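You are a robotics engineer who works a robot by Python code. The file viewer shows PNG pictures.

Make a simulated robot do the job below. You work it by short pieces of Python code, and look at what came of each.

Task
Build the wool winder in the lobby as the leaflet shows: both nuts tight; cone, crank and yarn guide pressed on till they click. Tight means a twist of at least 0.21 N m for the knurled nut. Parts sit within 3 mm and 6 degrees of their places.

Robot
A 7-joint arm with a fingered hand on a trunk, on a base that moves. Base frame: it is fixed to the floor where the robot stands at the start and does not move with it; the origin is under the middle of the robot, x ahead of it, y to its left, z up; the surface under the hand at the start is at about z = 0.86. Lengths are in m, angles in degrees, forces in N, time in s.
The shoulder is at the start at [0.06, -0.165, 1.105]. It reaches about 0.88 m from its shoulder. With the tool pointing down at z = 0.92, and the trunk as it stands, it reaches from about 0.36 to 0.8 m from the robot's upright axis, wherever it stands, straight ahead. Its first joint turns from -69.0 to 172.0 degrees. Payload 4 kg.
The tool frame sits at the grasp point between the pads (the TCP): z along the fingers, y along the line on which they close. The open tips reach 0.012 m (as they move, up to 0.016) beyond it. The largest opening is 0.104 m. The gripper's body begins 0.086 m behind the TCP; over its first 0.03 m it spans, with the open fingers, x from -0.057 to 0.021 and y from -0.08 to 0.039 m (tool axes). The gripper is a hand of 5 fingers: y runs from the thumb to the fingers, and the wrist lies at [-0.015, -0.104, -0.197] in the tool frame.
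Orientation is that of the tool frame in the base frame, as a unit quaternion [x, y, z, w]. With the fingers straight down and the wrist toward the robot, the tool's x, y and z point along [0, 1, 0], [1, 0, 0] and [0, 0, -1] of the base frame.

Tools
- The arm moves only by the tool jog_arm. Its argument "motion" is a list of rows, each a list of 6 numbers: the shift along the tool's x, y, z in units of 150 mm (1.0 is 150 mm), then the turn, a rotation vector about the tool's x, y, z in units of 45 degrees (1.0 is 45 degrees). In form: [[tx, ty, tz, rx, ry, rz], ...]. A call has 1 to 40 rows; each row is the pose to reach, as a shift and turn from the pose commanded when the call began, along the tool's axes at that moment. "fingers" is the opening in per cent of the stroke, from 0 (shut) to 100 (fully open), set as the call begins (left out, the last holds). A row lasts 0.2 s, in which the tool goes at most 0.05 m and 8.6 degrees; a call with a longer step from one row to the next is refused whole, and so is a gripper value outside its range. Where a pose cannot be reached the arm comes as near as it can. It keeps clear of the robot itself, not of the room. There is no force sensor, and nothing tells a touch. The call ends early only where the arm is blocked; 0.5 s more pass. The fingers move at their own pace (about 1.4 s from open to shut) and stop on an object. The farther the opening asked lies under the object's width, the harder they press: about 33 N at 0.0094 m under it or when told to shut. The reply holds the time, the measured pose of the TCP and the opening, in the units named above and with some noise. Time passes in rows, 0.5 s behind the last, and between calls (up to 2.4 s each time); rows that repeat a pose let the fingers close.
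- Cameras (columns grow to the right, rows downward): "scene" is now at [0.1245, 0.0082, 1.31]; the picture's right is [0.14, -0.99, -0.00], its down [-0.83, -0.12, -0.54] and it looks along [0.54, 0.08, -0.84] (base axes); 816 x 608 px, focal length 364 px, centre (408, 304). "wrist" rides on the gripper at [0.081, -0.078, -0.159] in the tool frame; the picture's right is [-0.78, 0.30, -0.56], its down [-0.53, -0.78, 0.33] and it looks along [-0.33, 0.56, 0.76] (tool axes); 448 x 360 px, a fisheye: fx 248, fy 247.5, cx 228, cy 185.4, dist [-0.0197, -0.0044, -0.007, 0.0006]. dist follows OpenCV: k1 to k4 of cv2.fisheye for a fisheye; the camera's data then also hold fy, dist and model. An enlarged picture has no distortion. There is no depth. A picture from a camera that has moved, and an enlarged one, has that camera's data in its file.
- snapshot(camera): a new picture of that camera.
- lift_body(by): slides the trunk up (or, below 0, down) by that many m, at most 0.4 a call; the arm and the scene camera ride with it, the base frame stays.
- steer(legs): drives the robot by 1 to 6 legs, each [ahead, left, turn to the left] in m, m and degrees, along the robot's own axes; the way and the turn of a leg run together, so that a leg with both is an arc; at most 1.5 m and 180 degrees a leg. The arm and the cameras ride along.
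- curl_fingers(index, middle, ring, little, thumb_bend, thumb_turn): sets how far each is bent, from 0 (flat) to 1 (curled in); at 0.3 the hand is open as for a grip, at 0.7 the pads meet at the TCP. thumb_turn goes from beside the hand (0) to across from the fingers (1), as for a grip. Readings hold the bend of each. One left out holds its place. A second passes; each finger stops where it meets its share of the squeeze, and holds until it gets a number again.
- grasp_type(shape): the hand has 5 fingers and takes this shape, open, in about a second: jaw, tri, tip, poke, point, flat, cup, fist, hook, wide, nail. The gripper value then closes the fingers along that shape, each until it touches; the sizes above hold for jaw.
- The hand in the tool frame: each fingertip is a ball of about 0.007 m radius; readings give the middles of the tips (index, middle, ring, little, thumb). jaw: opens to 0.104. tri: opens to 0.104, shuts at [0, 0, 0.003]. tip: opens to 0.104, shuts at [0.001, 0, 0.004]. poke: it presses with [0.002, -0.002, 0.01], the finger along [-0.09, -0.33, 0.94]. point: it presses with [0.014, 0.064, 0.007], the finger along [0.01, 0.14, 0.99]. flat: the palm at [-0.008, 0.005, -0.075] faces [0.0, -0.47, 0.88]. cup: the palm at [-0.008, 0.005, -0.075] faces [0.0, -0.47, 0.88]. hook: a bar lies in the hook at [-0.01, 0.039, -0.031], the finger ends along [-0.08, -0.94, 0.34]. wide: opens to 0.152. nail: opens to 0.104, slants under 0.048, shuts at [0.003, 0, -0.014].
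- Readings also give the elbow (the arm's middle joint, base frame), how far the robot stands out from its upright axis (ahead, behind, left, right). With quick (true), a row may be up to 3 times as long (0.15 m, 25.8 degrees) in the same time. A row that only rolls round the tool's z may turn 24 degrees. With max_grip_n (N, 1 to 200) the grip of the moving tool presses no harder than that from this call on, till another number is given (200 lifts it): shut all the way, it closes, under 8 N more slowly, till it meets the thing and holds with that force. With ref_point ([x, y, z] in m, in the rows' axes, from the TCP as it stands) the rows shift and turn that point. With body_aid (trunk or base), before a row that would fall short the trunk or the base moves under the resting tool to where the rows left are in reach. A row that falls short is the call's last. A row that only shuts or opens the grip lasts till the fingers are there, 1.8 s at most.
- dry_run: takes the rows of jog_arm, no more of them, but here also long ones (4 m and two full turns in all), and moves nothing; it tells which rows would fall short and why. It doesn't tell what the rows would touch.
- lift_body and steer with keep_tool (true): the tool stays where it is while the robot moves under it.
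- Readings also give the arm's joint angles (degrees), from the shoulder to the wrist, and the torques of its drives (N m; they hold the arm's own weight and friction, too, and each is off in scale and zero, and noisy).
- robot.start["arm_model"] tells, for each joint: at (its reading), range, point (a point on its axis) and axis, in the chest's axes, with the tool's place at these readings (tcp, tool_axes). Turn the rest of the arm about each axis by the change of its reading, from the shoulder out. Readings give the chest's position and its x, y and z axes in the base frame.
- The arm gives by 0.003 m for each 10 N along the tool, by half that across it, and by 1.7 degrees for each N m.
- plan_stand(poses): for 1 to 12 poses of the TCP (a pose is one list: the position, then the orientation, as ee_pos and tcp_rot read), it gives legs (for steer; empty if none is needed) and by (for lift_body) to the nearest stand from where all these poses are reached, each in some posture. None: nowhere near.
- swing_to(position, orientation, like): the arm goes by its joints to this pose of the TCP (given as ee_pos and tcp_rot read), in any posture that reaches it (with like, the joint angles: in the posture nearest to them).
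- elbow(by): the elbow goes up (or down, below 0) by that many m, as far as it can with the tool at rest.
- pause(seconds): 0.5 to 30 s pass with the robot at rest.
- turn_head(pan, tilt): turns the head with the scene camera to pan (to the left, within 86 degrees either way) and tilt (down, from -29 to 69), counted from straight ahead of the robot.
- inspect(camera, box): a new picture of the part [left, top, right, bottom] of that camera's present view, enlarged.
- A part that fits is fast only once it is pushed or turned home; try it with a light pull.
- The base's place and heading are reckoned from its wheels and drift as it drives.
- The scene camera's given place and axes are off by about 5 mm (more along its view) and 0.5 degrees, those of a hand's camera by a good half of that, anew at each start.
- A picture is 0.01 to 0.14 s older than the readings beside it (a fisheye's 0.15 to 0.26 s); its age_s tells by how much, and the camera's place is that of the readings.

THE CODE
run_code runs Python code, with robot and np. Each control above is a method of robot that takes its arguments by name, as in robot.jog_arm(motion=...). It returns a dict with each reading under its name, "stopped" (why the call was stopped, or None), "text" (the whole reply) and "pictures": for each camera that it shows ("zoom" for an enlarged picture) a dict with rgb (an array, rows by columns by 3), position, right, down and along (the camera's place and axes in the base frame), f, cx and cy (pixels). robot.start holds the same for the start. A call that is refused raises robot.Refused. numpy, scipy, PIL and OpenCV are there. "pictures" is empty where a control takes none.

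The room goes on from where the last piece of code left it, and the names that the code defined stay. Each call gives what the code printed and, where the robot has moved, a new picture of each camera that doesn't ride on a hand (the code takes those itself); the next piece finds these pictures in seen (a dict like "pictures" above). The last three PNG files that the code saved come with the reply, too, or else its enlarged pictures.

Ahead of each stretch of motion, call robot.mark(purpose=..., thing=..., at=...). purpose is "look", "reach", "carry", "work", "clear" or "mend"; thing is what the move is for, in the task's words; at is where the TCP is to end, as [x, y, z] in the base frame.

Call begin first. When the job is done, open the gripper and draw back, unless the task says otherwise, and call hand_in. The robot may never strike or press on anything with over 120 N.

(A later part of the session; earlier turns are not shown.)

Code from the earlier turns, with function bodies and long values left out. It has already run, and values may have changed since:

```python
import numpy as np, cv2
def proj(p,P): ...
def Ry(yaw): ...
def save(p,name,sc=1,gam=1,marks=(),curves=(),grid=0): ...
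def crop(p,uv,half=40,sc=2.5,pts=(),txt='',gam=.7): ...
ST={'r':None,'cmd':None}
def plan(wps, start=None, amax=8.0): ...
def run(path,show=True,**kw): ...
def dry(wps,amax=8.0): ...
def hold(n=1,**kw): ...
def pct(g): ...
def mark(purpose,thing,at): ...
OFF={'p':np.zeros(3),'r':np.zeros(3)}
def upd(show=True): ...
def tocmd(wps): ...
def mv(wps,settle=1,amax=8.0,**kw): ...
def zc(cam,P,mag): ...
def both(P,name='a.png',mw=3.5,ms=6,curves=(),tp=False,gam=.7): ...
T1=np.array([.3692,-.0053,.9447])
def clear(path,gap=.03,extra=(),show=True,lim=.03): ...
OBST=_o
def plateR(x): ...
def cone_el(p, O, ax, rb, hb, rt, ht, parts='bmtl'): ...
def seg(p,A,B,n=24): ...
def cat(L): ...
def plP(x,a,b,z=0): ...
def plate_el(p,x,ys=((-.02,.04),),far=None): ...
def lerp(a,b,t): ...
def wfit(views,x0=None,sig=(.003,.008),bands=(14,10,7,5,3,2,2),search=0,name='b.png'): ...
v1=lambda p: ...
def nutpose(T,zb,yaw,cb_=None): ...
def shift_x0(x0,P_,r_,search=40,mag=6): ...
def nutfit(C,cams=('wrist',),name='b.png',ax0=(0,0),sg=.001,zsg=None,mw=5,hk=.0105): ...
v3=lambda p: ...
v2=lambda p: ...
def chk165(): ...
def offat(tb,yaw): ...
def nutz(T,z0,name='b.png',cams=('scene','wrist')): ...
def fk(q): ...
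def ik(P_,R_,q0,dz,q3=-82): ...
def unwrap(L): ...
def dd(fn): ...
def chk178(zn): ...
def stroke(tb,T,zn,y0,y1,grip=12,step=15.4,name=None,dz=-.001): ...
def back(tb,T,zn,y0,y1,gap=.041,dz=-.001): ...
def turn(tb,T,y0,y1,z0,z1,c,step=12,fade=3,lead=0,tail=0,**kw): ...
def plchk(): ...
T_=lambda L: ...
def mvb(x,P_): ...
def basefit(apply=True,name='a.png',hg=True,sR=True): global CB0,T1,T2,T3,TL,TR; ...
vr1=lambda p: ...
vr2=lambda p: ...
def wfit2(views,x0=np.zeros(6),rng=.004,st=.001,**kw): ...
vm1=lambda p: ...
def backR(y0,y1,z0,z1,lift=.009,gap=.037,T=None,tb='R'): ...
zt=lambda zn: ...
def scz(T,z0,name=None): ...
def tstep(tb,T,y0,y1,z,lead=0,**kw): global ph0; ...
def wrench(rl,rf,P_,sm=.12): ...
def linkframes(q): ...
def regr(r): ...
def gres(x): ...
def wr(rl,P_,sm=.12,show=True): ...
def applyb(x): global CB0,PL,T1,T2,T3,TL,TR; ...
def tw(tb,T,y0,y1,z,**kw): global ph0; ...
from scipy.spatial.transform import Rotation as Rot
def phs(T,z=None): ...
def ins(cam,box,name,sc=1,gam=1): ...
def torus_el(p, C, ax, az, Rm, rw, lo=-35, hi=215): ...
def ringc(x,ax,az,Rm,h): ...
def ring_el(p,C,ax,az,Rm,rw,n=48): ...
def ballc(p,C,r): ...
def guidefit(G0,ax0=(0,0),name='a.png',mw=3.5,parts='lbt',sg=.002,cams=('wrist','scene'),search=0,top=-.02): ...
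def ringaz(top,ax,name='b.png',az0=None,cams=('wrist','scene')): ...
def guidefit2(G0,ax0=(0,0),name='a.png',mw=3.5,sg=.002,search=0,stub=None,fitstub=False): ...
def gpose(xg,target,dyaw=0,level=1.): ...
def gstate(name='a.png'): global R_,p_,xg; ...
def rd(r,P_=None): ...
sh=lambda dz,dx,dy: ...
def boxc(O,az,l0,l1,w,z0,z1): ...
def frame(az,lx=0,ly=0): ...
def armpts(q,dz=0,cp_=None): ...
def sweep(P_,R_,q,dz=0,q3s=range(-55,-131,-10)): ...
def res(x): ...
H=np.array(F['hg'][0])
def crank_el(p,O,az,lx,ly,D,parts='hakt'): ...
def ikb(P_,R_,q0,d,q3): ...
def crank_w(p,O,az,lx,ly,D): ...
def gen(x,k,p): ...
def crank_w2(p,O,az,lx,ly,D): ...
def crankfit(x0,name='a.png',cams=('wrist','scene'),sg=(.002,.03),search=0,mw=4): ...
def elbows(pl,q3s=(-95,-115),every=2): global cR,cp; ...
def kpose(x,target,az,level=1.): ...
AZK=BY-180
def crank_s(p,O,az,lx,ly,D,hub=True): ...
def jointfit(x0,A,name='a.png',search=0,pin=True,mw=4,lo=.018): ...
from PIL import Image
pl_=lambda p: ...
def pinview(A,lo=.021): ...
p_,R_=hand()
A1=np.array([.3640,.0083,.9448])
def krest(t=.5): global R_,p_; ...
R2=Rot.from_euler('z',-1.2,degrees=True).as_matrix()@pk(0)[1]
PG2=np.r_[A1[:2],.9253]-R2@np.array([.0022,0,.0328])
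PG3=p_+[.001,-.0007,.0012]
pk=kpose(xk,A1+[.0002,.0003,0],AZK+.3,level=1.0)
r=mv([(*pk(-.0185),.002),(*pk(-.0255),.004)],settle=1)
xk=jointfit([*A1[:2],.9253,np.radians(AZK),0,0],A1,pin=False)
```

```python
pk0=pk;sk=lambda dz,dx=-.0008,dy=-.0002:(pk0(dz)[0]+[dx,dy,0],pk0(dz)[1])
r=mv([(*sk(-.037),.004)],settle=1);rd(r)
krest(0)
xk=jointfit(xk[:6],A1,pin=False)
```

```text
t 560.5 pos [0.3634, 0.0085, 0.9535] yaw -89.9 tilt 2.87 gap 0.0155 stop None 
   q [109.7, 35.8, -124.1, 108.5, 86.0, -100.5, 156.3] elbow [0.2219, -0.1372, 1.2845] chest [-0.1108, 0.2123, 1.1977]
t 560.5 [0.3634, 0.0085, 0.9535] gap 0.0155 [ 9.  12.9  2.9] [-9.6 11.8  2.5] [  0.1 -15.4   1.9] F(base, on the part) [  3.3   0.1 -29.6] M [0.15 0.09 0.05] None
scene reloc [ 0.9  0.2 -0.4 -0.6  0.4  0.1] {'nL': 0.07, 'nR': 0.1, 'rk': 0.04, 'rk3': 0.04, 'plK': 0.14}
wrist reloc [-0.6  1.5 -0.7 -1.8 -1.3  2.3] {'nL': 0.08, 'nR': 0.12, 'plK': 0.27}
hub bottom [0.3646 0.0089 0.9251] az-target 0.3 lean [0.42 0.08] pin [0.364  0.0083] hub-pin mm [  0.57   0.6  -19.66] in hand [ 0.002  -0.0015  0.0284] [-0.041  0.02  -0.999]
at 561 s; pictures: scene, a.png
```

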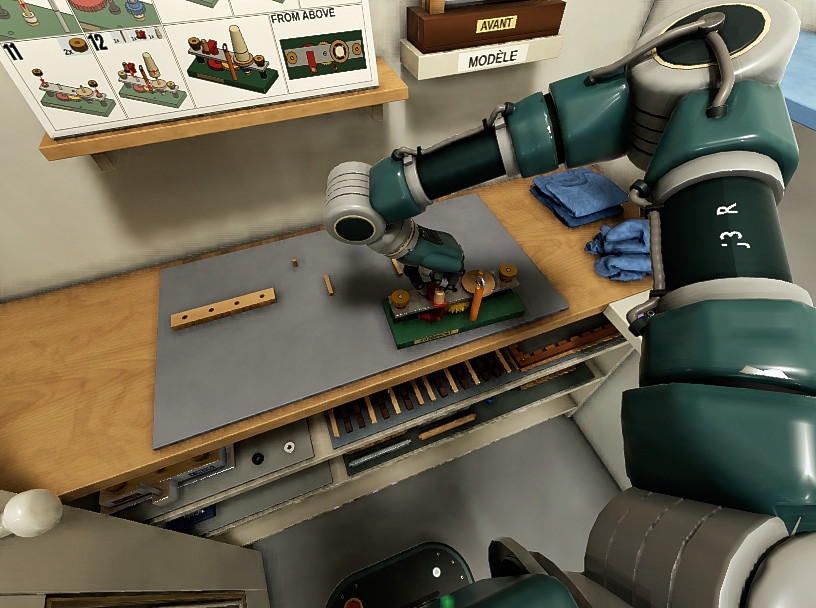

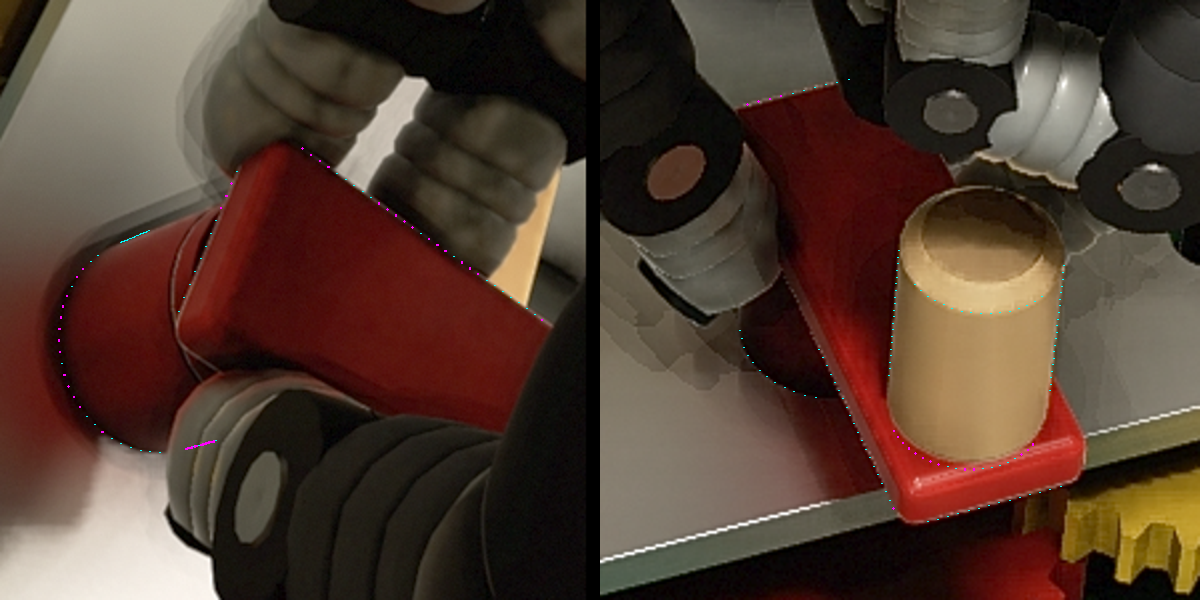

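```python
r=mv([(*sk(-.040,-.001),.003)],settle=0);rd(r)
krest(0);xk=jointfit(xk[:6],A1,pin=False,name='b.png')
```

```text
t 561.3 pos [0.3629, 0.0087, 0.9449] yaw -89.7 tilt 3.34 gap 0.0142 stop None 
   q [108.9, 35.7, -124.4, 108.4, 85.8, -99.9, 156.4] elbow [0.2205, -0.1348, 1.2788] chest [-0.1098, 0.2123, 1.1973]
t 561.3 [0.3629, 0.0087, 0.9449] gap 0.0142 [ 8.6 12.3  3.6] [-8.4  9.2  2.3] [ -1.3 -13.1   2. ] F(base, on the part) [  4.4  -0.9 -16.6] M [ 0.04  0.06 -0.1 ] None
scene reloc [ 0.7  0.3 -0.3 -0.5  0.5 -0. ] {'nL': 0.12, 'nR': 0.04, 'rk': 0.04, 'rk3': 0.04}
wrist reloc [ 1.4  0.5 -3.5  0.7  1.3 -0.6] {'nL': 0.03, 'nR': 0.02}
hub bottom [0.3642 0.0085 0.9255] az-target -1.7 lean [ 1.11 -0.02] pin [0.364  0.0083] hub-pin mm [  0.22   0.21 -19.3 ] in hand [ 0.0026 -0.0008  0.022 ] [-0.04   0.019 -0.999]
at 561 s; pictures: scene, b.png
```

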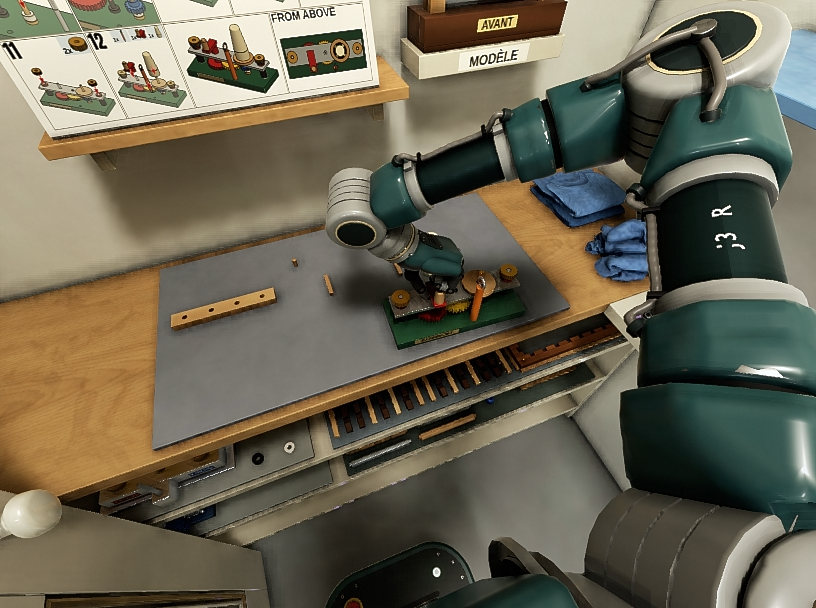

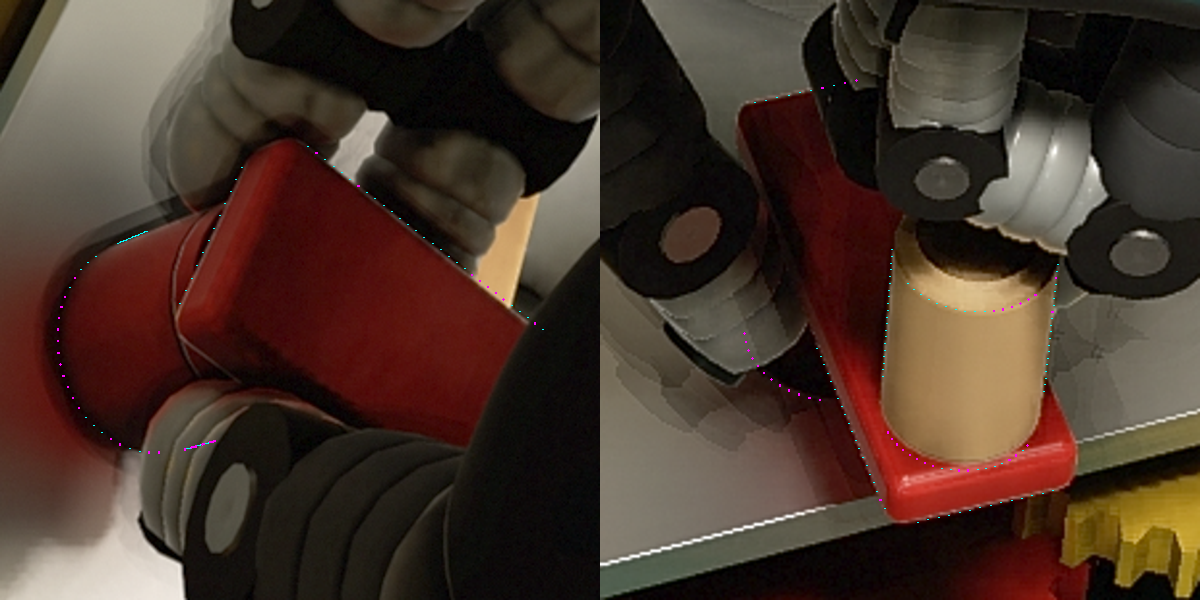

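```python
zc0=sk(-.040,-.001)[0][2];print(zc0)
dzp=-.040+(.9495-zc0);print(dzp)
r=mv([(*sk(dzp-.004,-.0012),.004),(*sk(dzp,-.0012),.002)],settle=1);rd(r);print('commanded',ST['cmd'][0]+OFF['p'])
krest(0);print(p_);xk=jointfit(xk[:6],A1,pin=False)
```

```text
0.9366281713259332
-0.027128171325933224
t 563.4 pos [0.3625, 0.0065, 0.9525] yaw -89.9 tilt 3.34 gap 0.0121 stop None 
   q [109.8, 36.2, -123.9, 109.1, 86.3, -100.7, 156.4] elbow [0.2157, -0.1383, 1.2828] chest [-0.1087, 0.2125, 1.1987]
t 563.4 [0.3625, 0.0065, 0.9525] gap 0.0121 [ 8.3 13.   3.7] [-10.4   9.4   2.6] [ -1.3 -13.1   2. ] F(base, on the part) [-0.2 -1.   0.2] M [ 0.02  0.08 -0.01] None
commanded [0.3621 0.0079 0.9495]
scene reloc [ 0.8  0.2 -0.5 -0.6  0.6 -0.1] {'nL': 0.04, 'nR': 0.13, 'rk': 0.03, 'rk3': 0.02, 'plK': 0.21}
wrist reloc [-1.9  1.7  0.1 -2.2 -0.5  1.8] {'nL': 0.03, 'nR': 0.02}
[0.3638 0.0071 0.9498]
hub bottom [0.3653 0.008  0.9267] az-target -1.3 lean [-0.02 -0.52] pin [0.364  0.0083] hub-pin mm [  1.31  -0.33 -18.11] in hand [ 0.0029 -0.0013  0.023 ] [-0.058  0.025 -0.998]
at 563 s; pictures: scene, a.png
```

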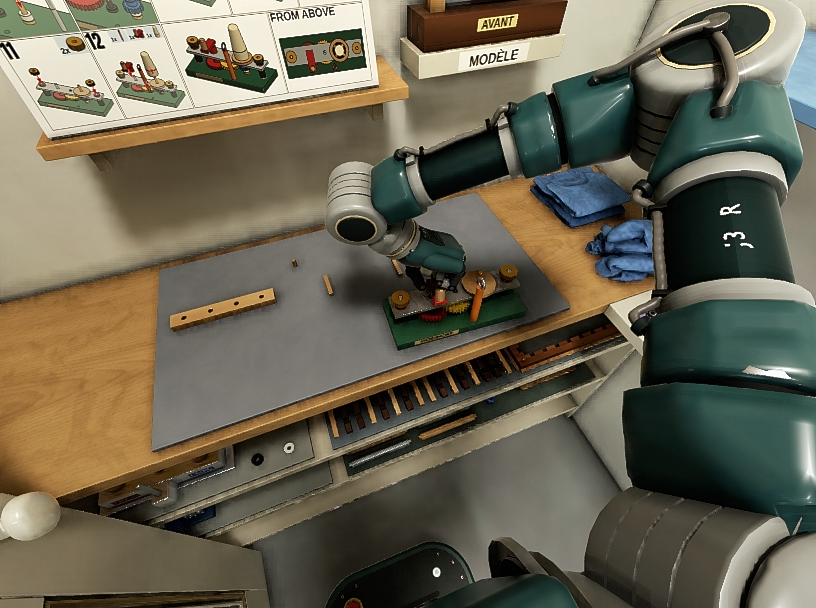

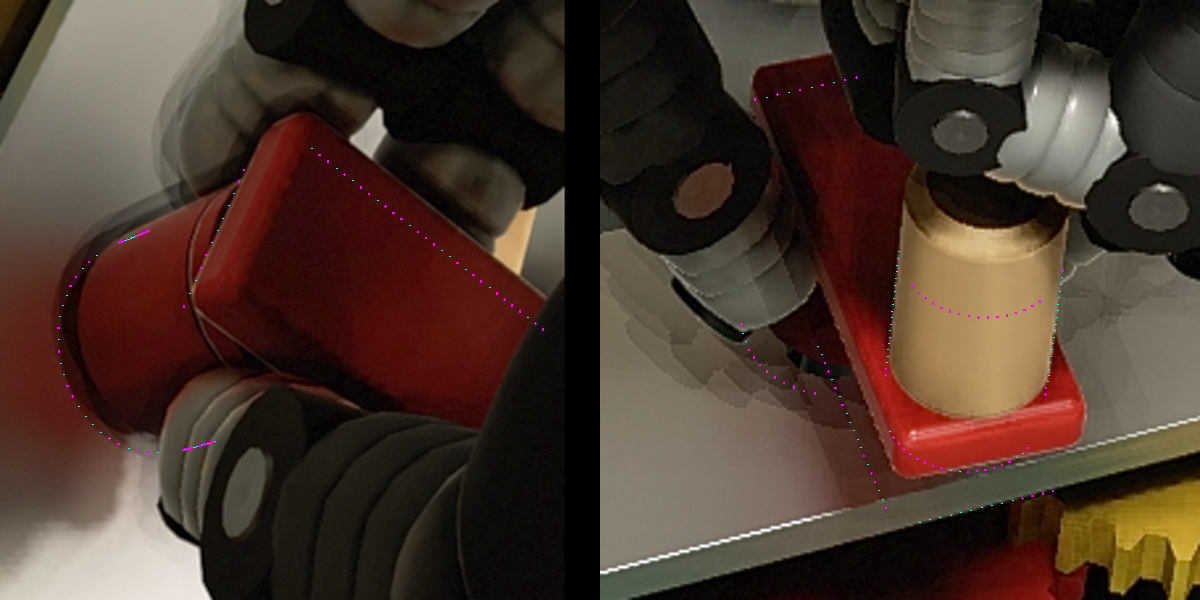

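```python
xk=jointfit([*A1[:2],.9315,np.radians(AZK-1),0,0],A1,pin=False,search=8,name='b.png');xk=jointfit(xk[:6],A1,pin=False,name='b.png')
```

```text
hub bottom [0.3655 0.0071 0.9301] az-target -1.2 lean [ 2.53 -0.72] pin [0.364  0.0083] hub-pin mm [  1.52  -1.18 -14.75] in hand [ 0.0029 -0.0004  0.0197] [-0.014  0.028 -1.   ]
hub bottom [0.3655 0.0072 0.9301] az-target -1.4 lean [ 2.57 -0.98] pin [0.364  0.0083] hub-pin mm [  1.46  -1.1  -14.71] in hand [ 0.0028 -0.0005  0.0196] [-0.013  0.033 -0.999]
at 563 s; pictures: b.png
```

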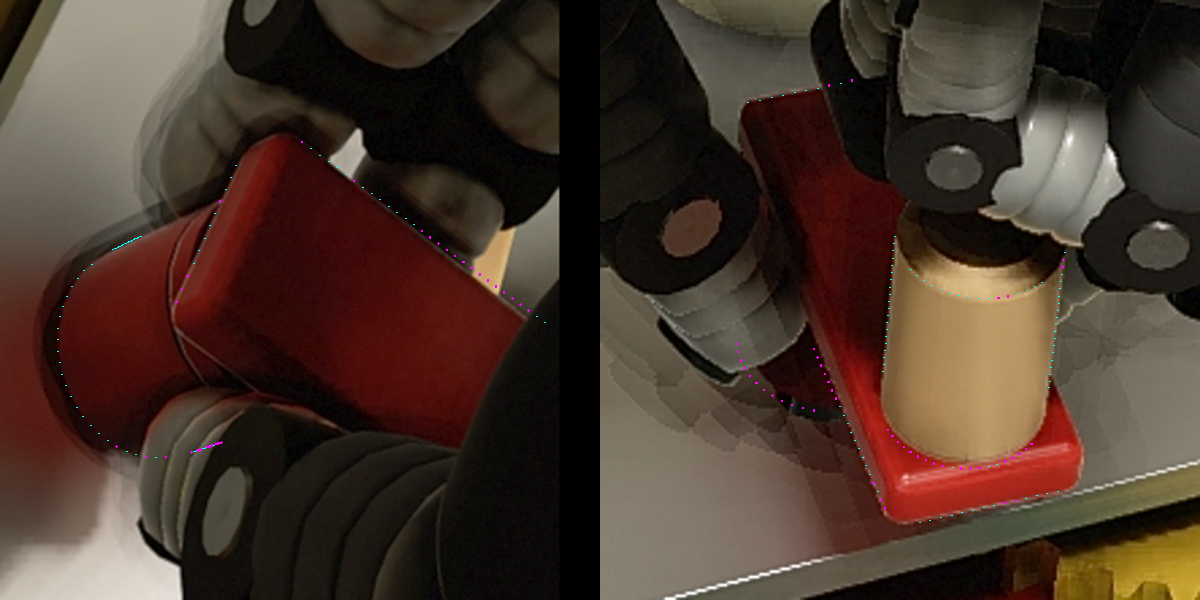

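```python
pc,Rc=ST['cmd'];Pn=pc+OFF['p'];Rn=Rot.from_euler('z',1.2,degrees=True).as_matrix()@Rot.from_rotvec([0,-np.radians(1.2),0]).as_matrix()@sk(0)[1]
Pd=Pn+[-.0012,.0006,-.0085]
mark('work','crank',Pd)
r=mv([(Pd,Rn,.003)],settle=0);rd(r)
krest(0);xk=jointfit([*A1[:2],.9253,np.radians(AZK),0,0],A1,pin=False,name='b.png')
mark('clear','crank',Pd+[0,0,.018])
r=run([ST['cmd']]+plan(tocmd([(Pd+[0,0,.019],Rn,.007)])),fingers=pct(.028));rd(r)
krest();upd()
xk=jointfit([*A1[:2],.9255,np.radians(AZK),0,0],A1,pin=False);xk=jointfit(xk[:6],A1,pin=False)
```

```text
t 564.5 pos [0.3619, 0.0074, 0.9459] yaw -88.8 tilt 2.31 gap 0.0122 stop None 
   q [109.2, 36.4, -124.3, 110.2, 84.4, -99.9, 157.2] elbow [0.2181, -0.1398, 1.281] chest [-0.109, 0.2129, 1.1987]
t 564.5 [0.3619, 0.0074, 0.9459] gap 0.0122 [ 8.3 13.   3.7] [-10.3   8.1   2. ] [ -1.3 -13.1   2. ] F(base, on the part) [-0.2 -1.5 -5.4] M [ 0.03 -0.11  0.01] None
scene reloc [ 0.7  0.3 -0.4 -0.6  0.5 -0. ] {'nL': 0.12, 'nR': 0.03, 'rk': 0.03, 'rk3': 0.03}
wrist reloc [-1.1  1.3 -2.1 -0.6 -0.1  0.7] {'nL': 0.03, 'nR': 0.01}
hub bottom [0.3636 0.0066 0.9254] az-target -3.5 lean [ 0.79 -1.01] pin [0.364  0.0083] hub-pin mm [ -0.4   -1.73 -19.35] in hand [0.0021 0.0003 0.0202] [-0.028  0.038 -0.999]
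t 567.2 pos [0.3617, 0.0076, 0.9596] yaw -88.8 tilt 2.51 gap 0.0281 stop None 
   q [111.4, 36.5, -124.2, 110.7, 86.2, -100.7, 156.5] elbow [0.2154, -0.1392, 1.2889] chest [-0.1076, 0.2116, 1.197]
t 567.2 [0.3617, 0.0076, 0.9596] gap 0.0281 [ 7.8 21.5  4.6] [-8.6 21.3  4.1] [  0.1 -21.4   3.8] F(base, on the part) [ 0.7  0.3 -0.1] M [ 0.01  0.09 -0.11] None
scene reloc [ 0.8  0.3 -0.4 -0.6  0.5  0. ] {'nL': 0.09, 'nR': 0.1, 'rk': 0.05, 'rk3': 0.0, 'plK': 0.12}
wrist reloc [-0.4  2.2 -2.  -1.  -1.3  0.7] {'nL': 0.08, 'nR': 0.09, 'plK': 0.23}
hand [0.362  0.0078 0.9605] yaw -88.99 down [-2.42 -1.01] off [0.1 0.4 0.3] [-0.17  0.51 -0.03]
hub bottom [0.364  0.0083 0.9253] az-target -3.0 lean [0.44 0.02] pin [0.364  0.0083] hub-pin mm [  0.03   0.02 -19.47] in hand [ 0.0035 -0.0011  0.035 ] [-0.035  0.017 -0.999]
hub bottom [0.364  0.0083 0.9253] az-target -3.1 lean [ 0.45 -0.03] pin [0.364  0.0083] hub-pin mm [  0.03   0.02 -19.5 ] in hand [ 0.0035 -0.0011  0.035 ] [-0.035  0.017 -0.999]
at 568 s; pictures: scene, b.png, a.png
```

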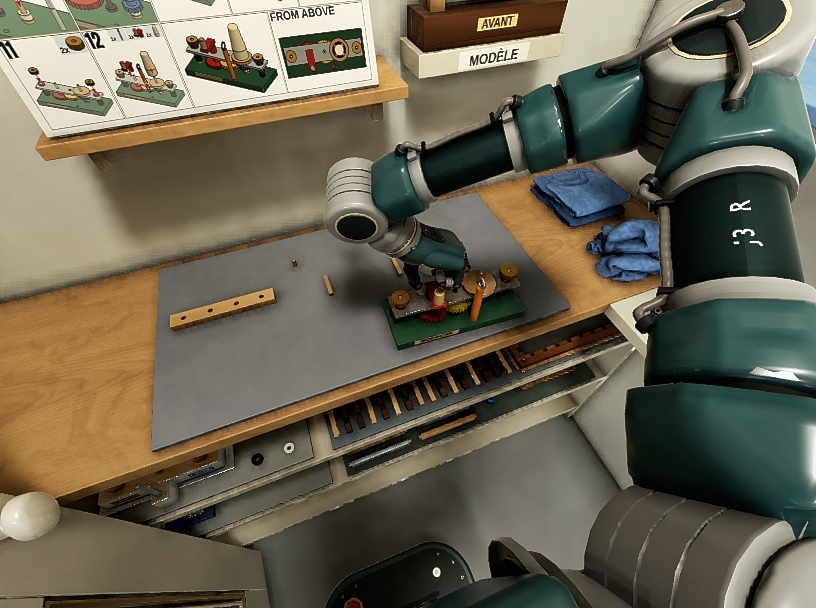

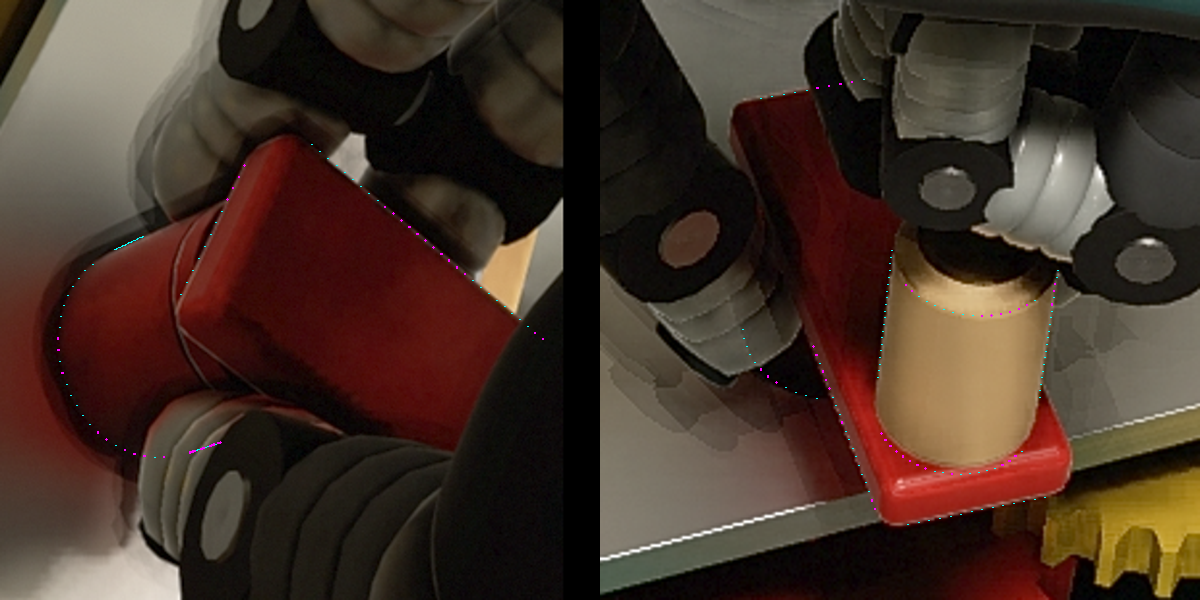

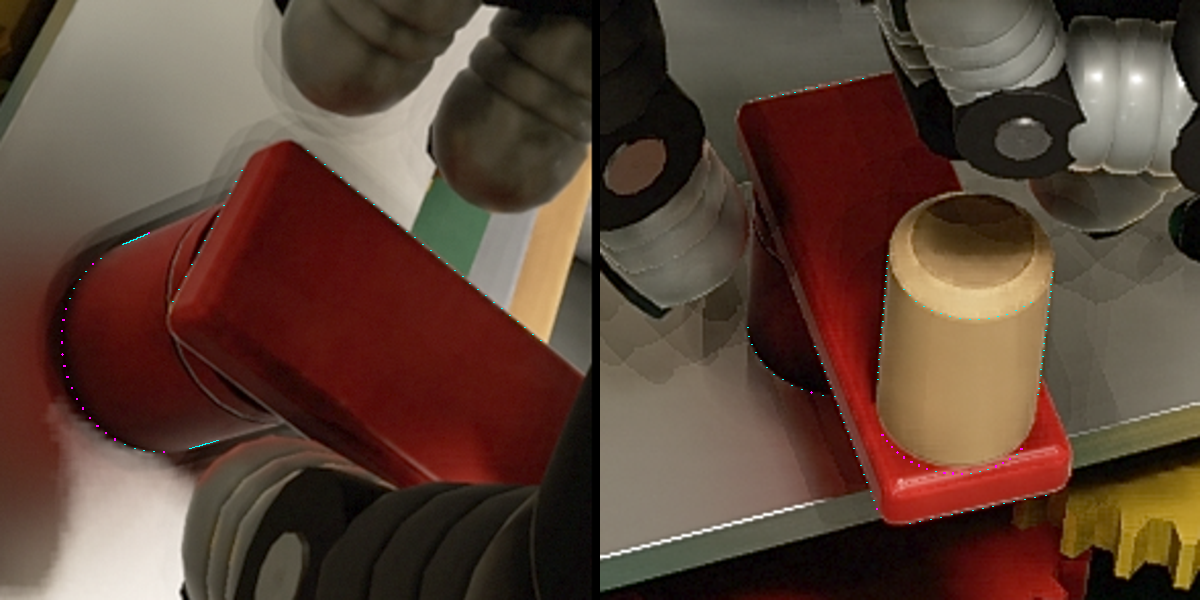

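```python
mark('work','crank',p_+[0,0,0])
Pg=p_+[0,.0005,-.005];Rg=Rot.from_euler('z',-.7,degrees=True).as_matrix()@R_
r=mv([(Pg,Rg,.005)],settle=0)
r=hold(1,fingers=0,max_grip_n=9)
r=mv([(Pg+[0,0,.004],Rg,.003)],settle=0);rd(r)
krest();xk=jointfit([*A1[:2],.929,np.radians(AZK),0,0],A1,pin=False,name='b.png',search=6)
```

```text
t 568.4 pos [0.3615, 0.0088, 0.9552] yaw -89.4 tilt 2.41 gap 0.0281 stop None 
   q [110.7, 36.2, -124.3, 110.2, 86.2, -100.4, 157.1] elbow [0.2151, -0.1395, 1.2863] chest [-0.1075, 0.2116, 1.197]
t 569.5 pos [0.3614, 0.0089, 0.9553] yaw -89.4 tilt 2.36 gap 0.0191 stop None 
   q [110.7, 36.2, -124.2, 110.3, 86.2, -100.4, 157.1] elbow [0.2151, -0.1395, 1.2863] chest [-0.1076, 0.2116, 1.197]
t 570.2 pos [0.3619, 0.0087, 0.9566] yaw -89.3 tilt 2.57 gap 0.0184 stop None 
   q [110.9, 36.3, -124.1, 110.4, 86.3, -100.6, 157.0] elbow [0.2158, -0.1383, 1.2886] chest [-0.1071, 0.2116, 1.1969]
t 570.2 [0.3619, 0.0087, 0.9566] gap 0.0184 [ 7.  15.8  4. ] [-9.3 14.7  3.3] [  0.4 -15.6   2.1] F(base, on the part) [-0.8 -0.6  5.4] M [ 0.06 -0.09  0.01] None
scene reloc [ 0.8  0.2 -0.4 -0.6  0.4  0.1] {'nL': 0.07, 'nR': 0.09, 'rk': 0.05, 'rk3': 0.05, 'plK': 0.11}
wrist reloc [ 0.4  1.9 -1.  -1.6 -0.3  1.4] {'nL': 0.07, 'nR': 0.1, 'plK': 0.2}
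hub bottom [0.3637 0.0083 0.9269] az-target -1.5 lean [ 0.62 -0.08] pin [0.364  0.0083] hub-pin mm [ -0.33   0.01 -17.92] in hand [ 0.0031 -0.0001  0.0303] [-0.033  0.018 -0.999]
at 571 s; pictures: scene, b.png
```

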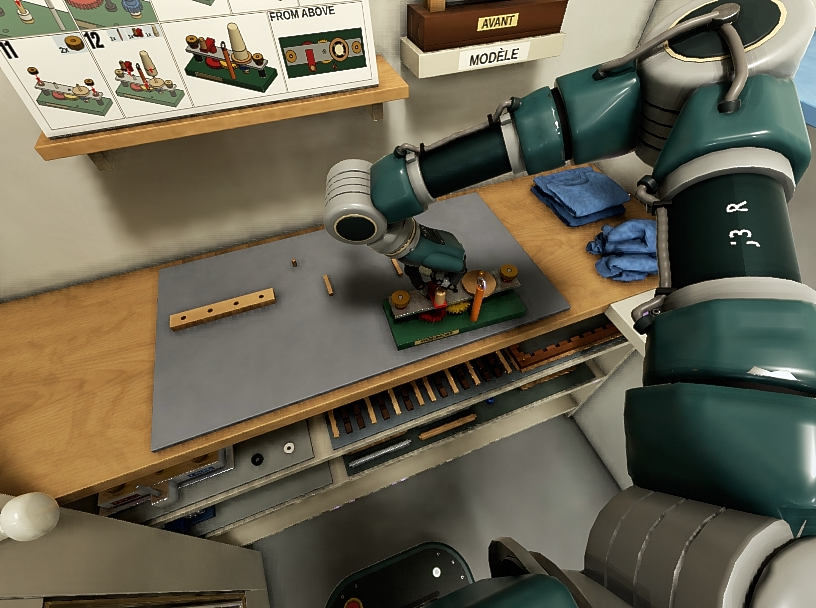

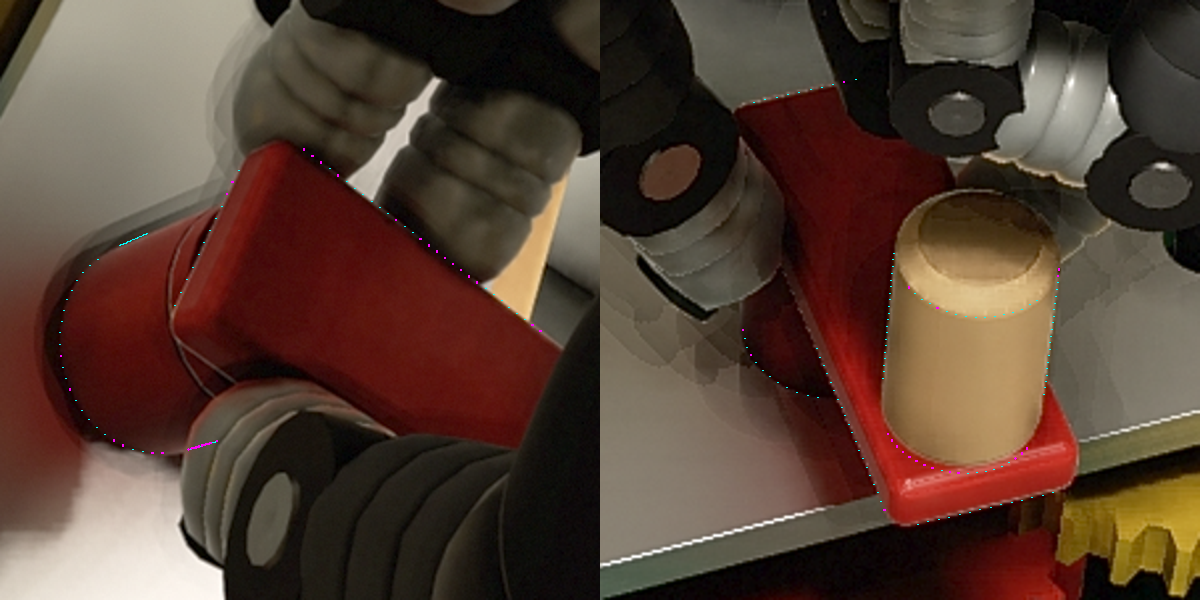

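```python
rd(ST['r']);print('commanded',ST['cmd'][0]+OFF['p'],p_)
zg1=zc('scene',np.r_[T1[:2]+[-.02,0],.897],6);zg1w=zc('wrist',np.r_[T1[:2]+[.02,0],.897],4)
save(zg1,'a.png',1.5,.7);save(zg1w,'c.png',2,.6)
```

```text
t 570.7 [0.3621, 0.0089, 0.9569] gap 0.0183 [ 7.  15.8  4. ] [-9.3 14.7  3.3] [  0.4 -15.6   2.1] F(base, on the part) [ 0.6 -0.1  6.6] M [-0.02  0.06 -0.13] None
commanded [0.362  0.0083 0.9595] [0.3619 0.0087 0.9573]
at 571 s; pictures: a.png, c.png
```

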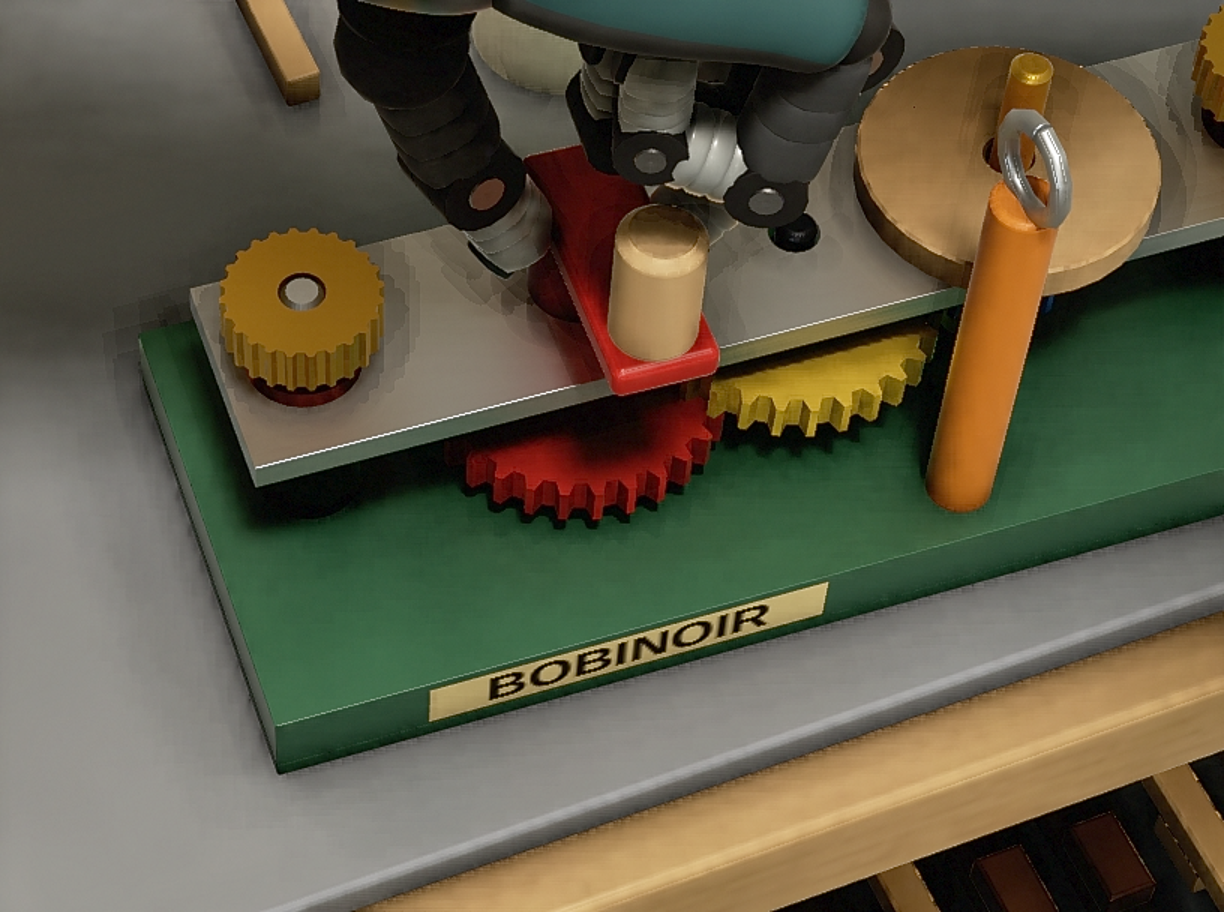

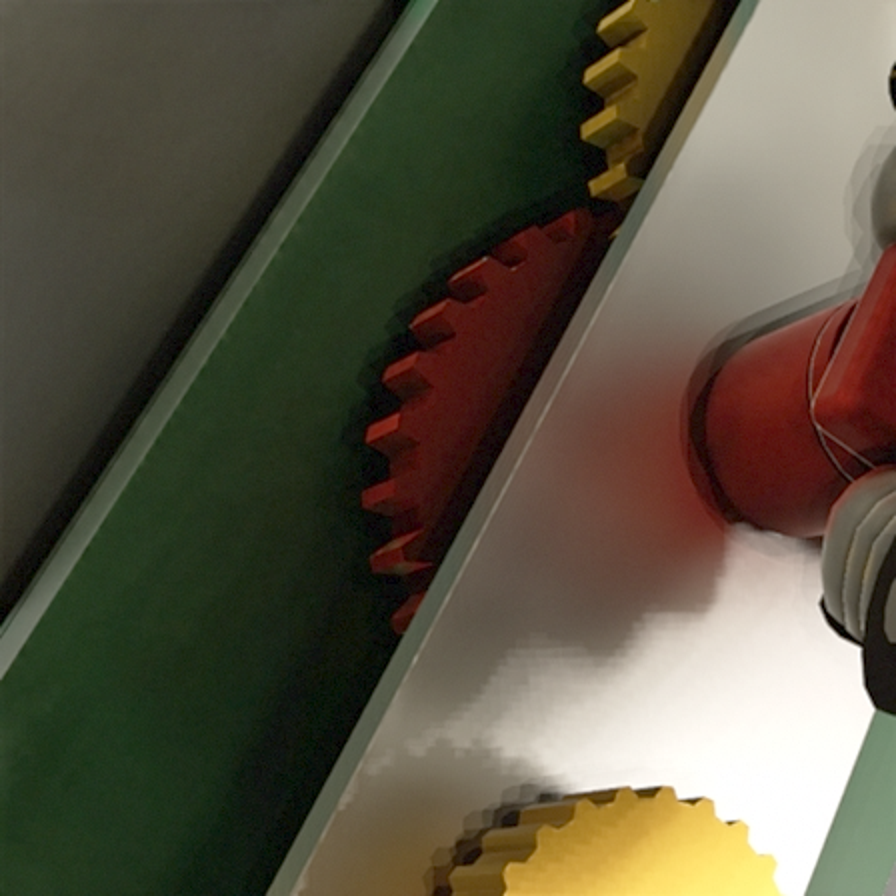

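```python
mark('work','crank',Pg)
r=mv([(Pg+[0,0,-.004],Rot.from_euler('z',.8,degrees=True).as_matrix()@Rg,.004)],settle=0);rd(r)
mark('clear','crank',Pg+[0,0,.02])
r=run([ST['cmd']]*1+plan(tocmd([(Pg+[0,0,.004],Rg,.005),(Pg+[0,0,.022],Rg,.012)])),fingers=pct(.032));rd(r)
krest();upd()
xk=jointfit([*A1[:2],.9255,np.radians(AZK),0,0],A1,pin=False);xk=jointfit(xk[:6],A1,pin=False)
zg2=zc('scene',np.r_[T1[:2]+[-.02,0],.897],6)
a=crop(zg1,proj(zg1,np.array([[T1[0]-.025,T1[1],.892]]))[0],100,3);b=crop(zg2,proj(zg2,np.array([[T1[0]-.025,T1[1],.892]]))[0],100,3)
M=Image.new('RGB',(1200,600));M.paste(a,(0,0));M.paste(b,(600,0));M.save('d.png')
```

```text
t 571.5 pos [0.3612, 0.0084, 0.9543] yaw -88.6 tilt 2.05 gap 0.0189 stop None 
   q [110.5, 36.3, -124.2, 110.7, 85.2, -100.2, 157.0] elbow [0.2166, -0.1396, 1.2852] chest [-0.1082, 0.2117, 1.1971]
t 571.5 [0.3612, 0.0084, 0.9543] gap 0.0189 [ 7.  15.8  4. ] [-8.5 14.   2.2] [  0.4 -15.6   2.1] F(base, on the part) [ 0.9  0.4 -4.8] M [ 0.04  0.11 -0.04] None
t 573.7 pos [0.3616, 0.0098, 0.9782] yaw -89.0 tilt 2.32 gap 0.0331 stop None 
   q [112.8, 37.1, -122.6, 111.0, 87.5, -102.5, 155.8] elbow [0.211, -0.1425, 1.2973] chest [-0.1078, 0.2114, 1.1968]
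t 573.7 [0.3616, 0.0098, 0.9782] gap 0.0331 [ 7.6 23.   3.9] [-8.6 22.3  4.4] [ -0.5 -22.6   3.2] F(base, on the part) [ 0.3  0.3 -0.1] M [-0.05  0.13  0.  ] None
scene reloc [ 0.8  0.2 -0.3 -0.5  0.5  0.1] {'nL': 0.08, 'nR': 0.1, 'rk': 0.04, 'rk3': 0.01, 'plK': 0.12}
wrist reloc [ 0.   0.3 -2.2  0.2 -0.9  1.3] {'nL': 0.09, 'nR': 0.1, 'plK': 0.25}
hand [0.3619 0.0088 0.9774] yaw -89.17 down [-2.3  -0.96] off [0.  0.9 0.2] [-0.12  0.39  0.48]
hub bottom [0.3642 0.0084 0.9253] az-target -0.6 lean [0.31 0.08] pin [0.364  0.0083] hub-pin mm [  0.16   0.14 -19.48] in hand [ 0.0043 -0.0004  0.0519] [-0.035  0.015 -0.999]
hub bottom [0.3642 0.0084 0.9253] az-target -0.6 lean [0.31 0.04] pin [0.364  0.0083] hub-pin mm [  0.16   0.15 -19.49] in hand [ 0.0043 -0.0004  0.0519] [-0.035  0.016 -0.999]
at 574 s; pictures: scene, a.png, d.png
```

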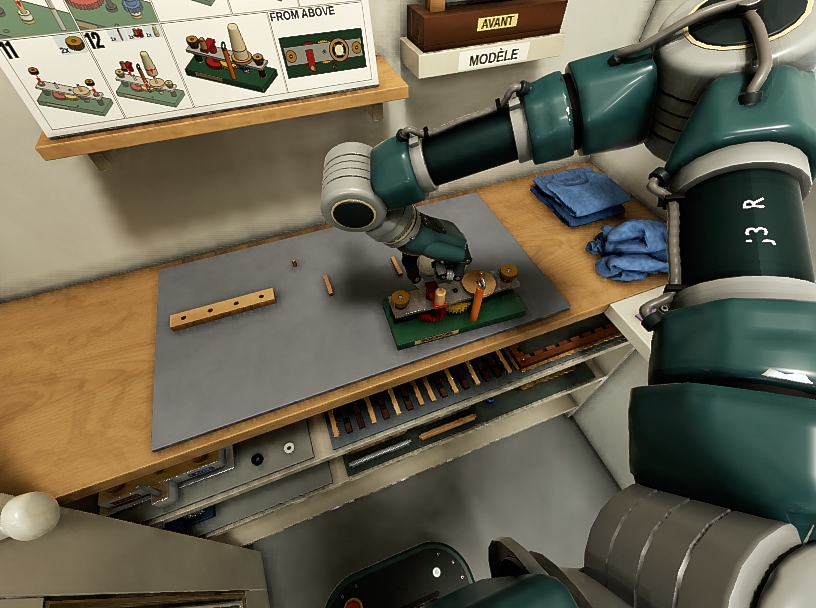

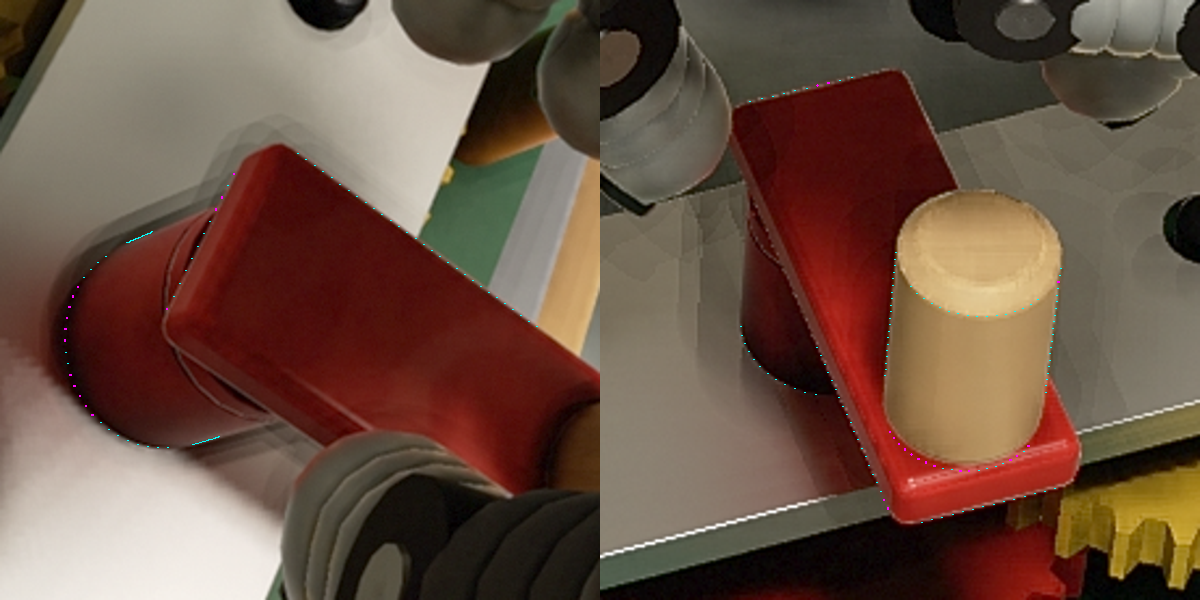

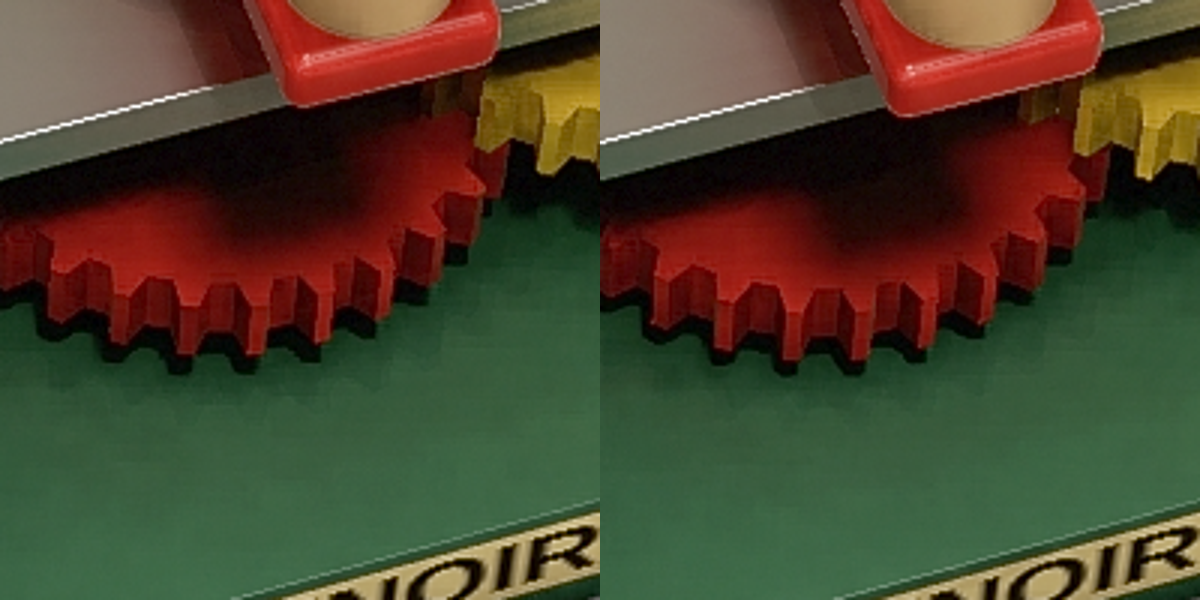

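```python
e_,f_,ax_=frame(*xk[3:6])
OBST['knob']=('c',(xk[:3]+e_*.0357)[:2],.008,.9807);OBST['crank']=('b',[.318,-.003,.9],[.375,.021,.9545])
YT=-85;GT=np.r_[H[:2],.9724]
PT=GT-[0,0,.006]-Ry(YT)@np.array([0,.001,0])
W=[(p_+[0,-.002,.022],-88,.018),(np.r_[(p_[:2]+PT[:2])/2,1.018],-86,.03),(np.r_[PT[:2],1.012],YT,.025),(PT+[0,0,.012],YT,.014),(PT,YT,.006)]
pl=plan(W);dry(tocmd(W));clear(pl,.034);elbows(pl,q3s=(-122,),every=4);print(len(pl))
```

```text
every row is in reach
fingertips at the last pose, as now bent (base frame): [[0.33, -0.078, 0.963], [0.314, -0.079, 0.963], [0.295, -0.05, 1.022], [0.284, -0.05, 1.028], [0.319, -0.032, 0.963]]
clearance mm (row, sphere): {'h3': (25, 8, 25), 'disc': (23, 8, 25), 'guide': (8, 7, 25), 'ring': (-1, 8, 28), 'knob': (13, 8, 20), 'crank': (19, 8, 21)} of 9
-122 [([0.2, -0.15, 1.3], 12), ([0.14, -0.22, 1.29], 9), ([0.15, -0.22, 1.27], 11), ([0.15, -0.22, 1.27], 11)]
9
at 574 s; pictures: scene
```

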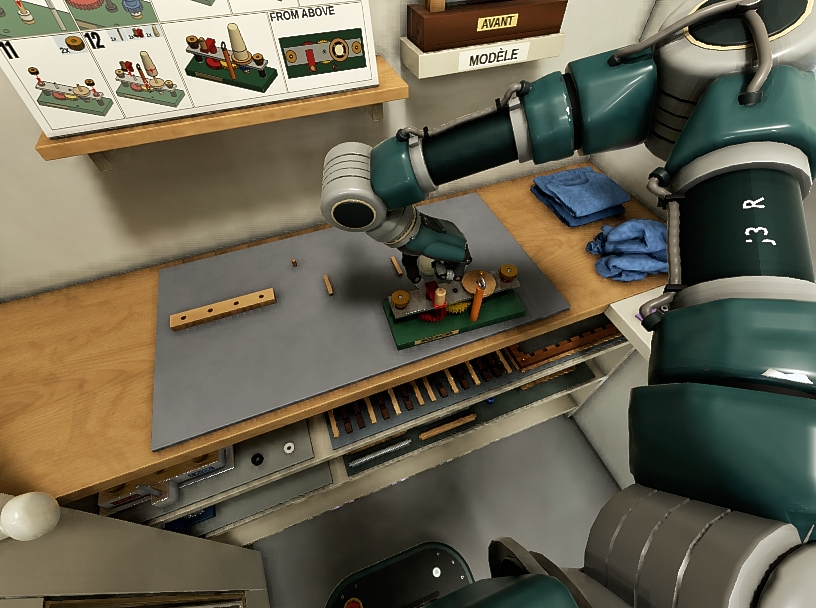

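```python
PT=GT-[0,0,.006]-Ry(YT)@np.array([-.0004,.0014,0])
W=[(p_+[0,-.002,.022],-88,.018),(np.r_[(p_[:2]+PT[:2])/2,1.018],-86,.03),(np.r_[PT[:2],1.012],YT,.025),(PT+[0,0,.012],YT,.014),(PT,YT,.006)]
mark('mend','yarn guide',PT)
r=mv(W,settle=0,fingers=pct(.036))
krest();upd();print('rod top in hand',(R_.T@(GT-p_)).round(4))
both(GT-[0,0,.02],'b.png',3,5)
```

```text
t 576.4 pos [0.3208, -0.0536, 0.9657] yaw -85.4 tilt 0.11 gap 0.037 stop None 
   q [116.9, 51.5, -128.3, 123.7, 77.4, -100.1, 152.6] elbow [0.1542, -0.2051, 1.2889] chest [-0.1076, 0.2108, 1.1962]
scene reloc [ 0.8  0.3 -0.5 -0.7  0.5  0.2] {'nL': 0.09, 'rk': 0.04, 'rk3': 0.05, 'plK': 0.01}
wrist reloc [-1.6  2.2 -0.3 -1.1 -3.   0.9] {'nL': 0.07, 'nR': 0.11, 'plK': 0.25}
hand [ 0.3211 -0.0535  0.9667] yaw -85.38 down [0.03 0.19] off [0.  1.4 0.5] [0.06 0.36 0.1 ]
rod top in hand [-0.0005  0.0019 -0.0057]
at 577 s; pictures: scene, b.png
```

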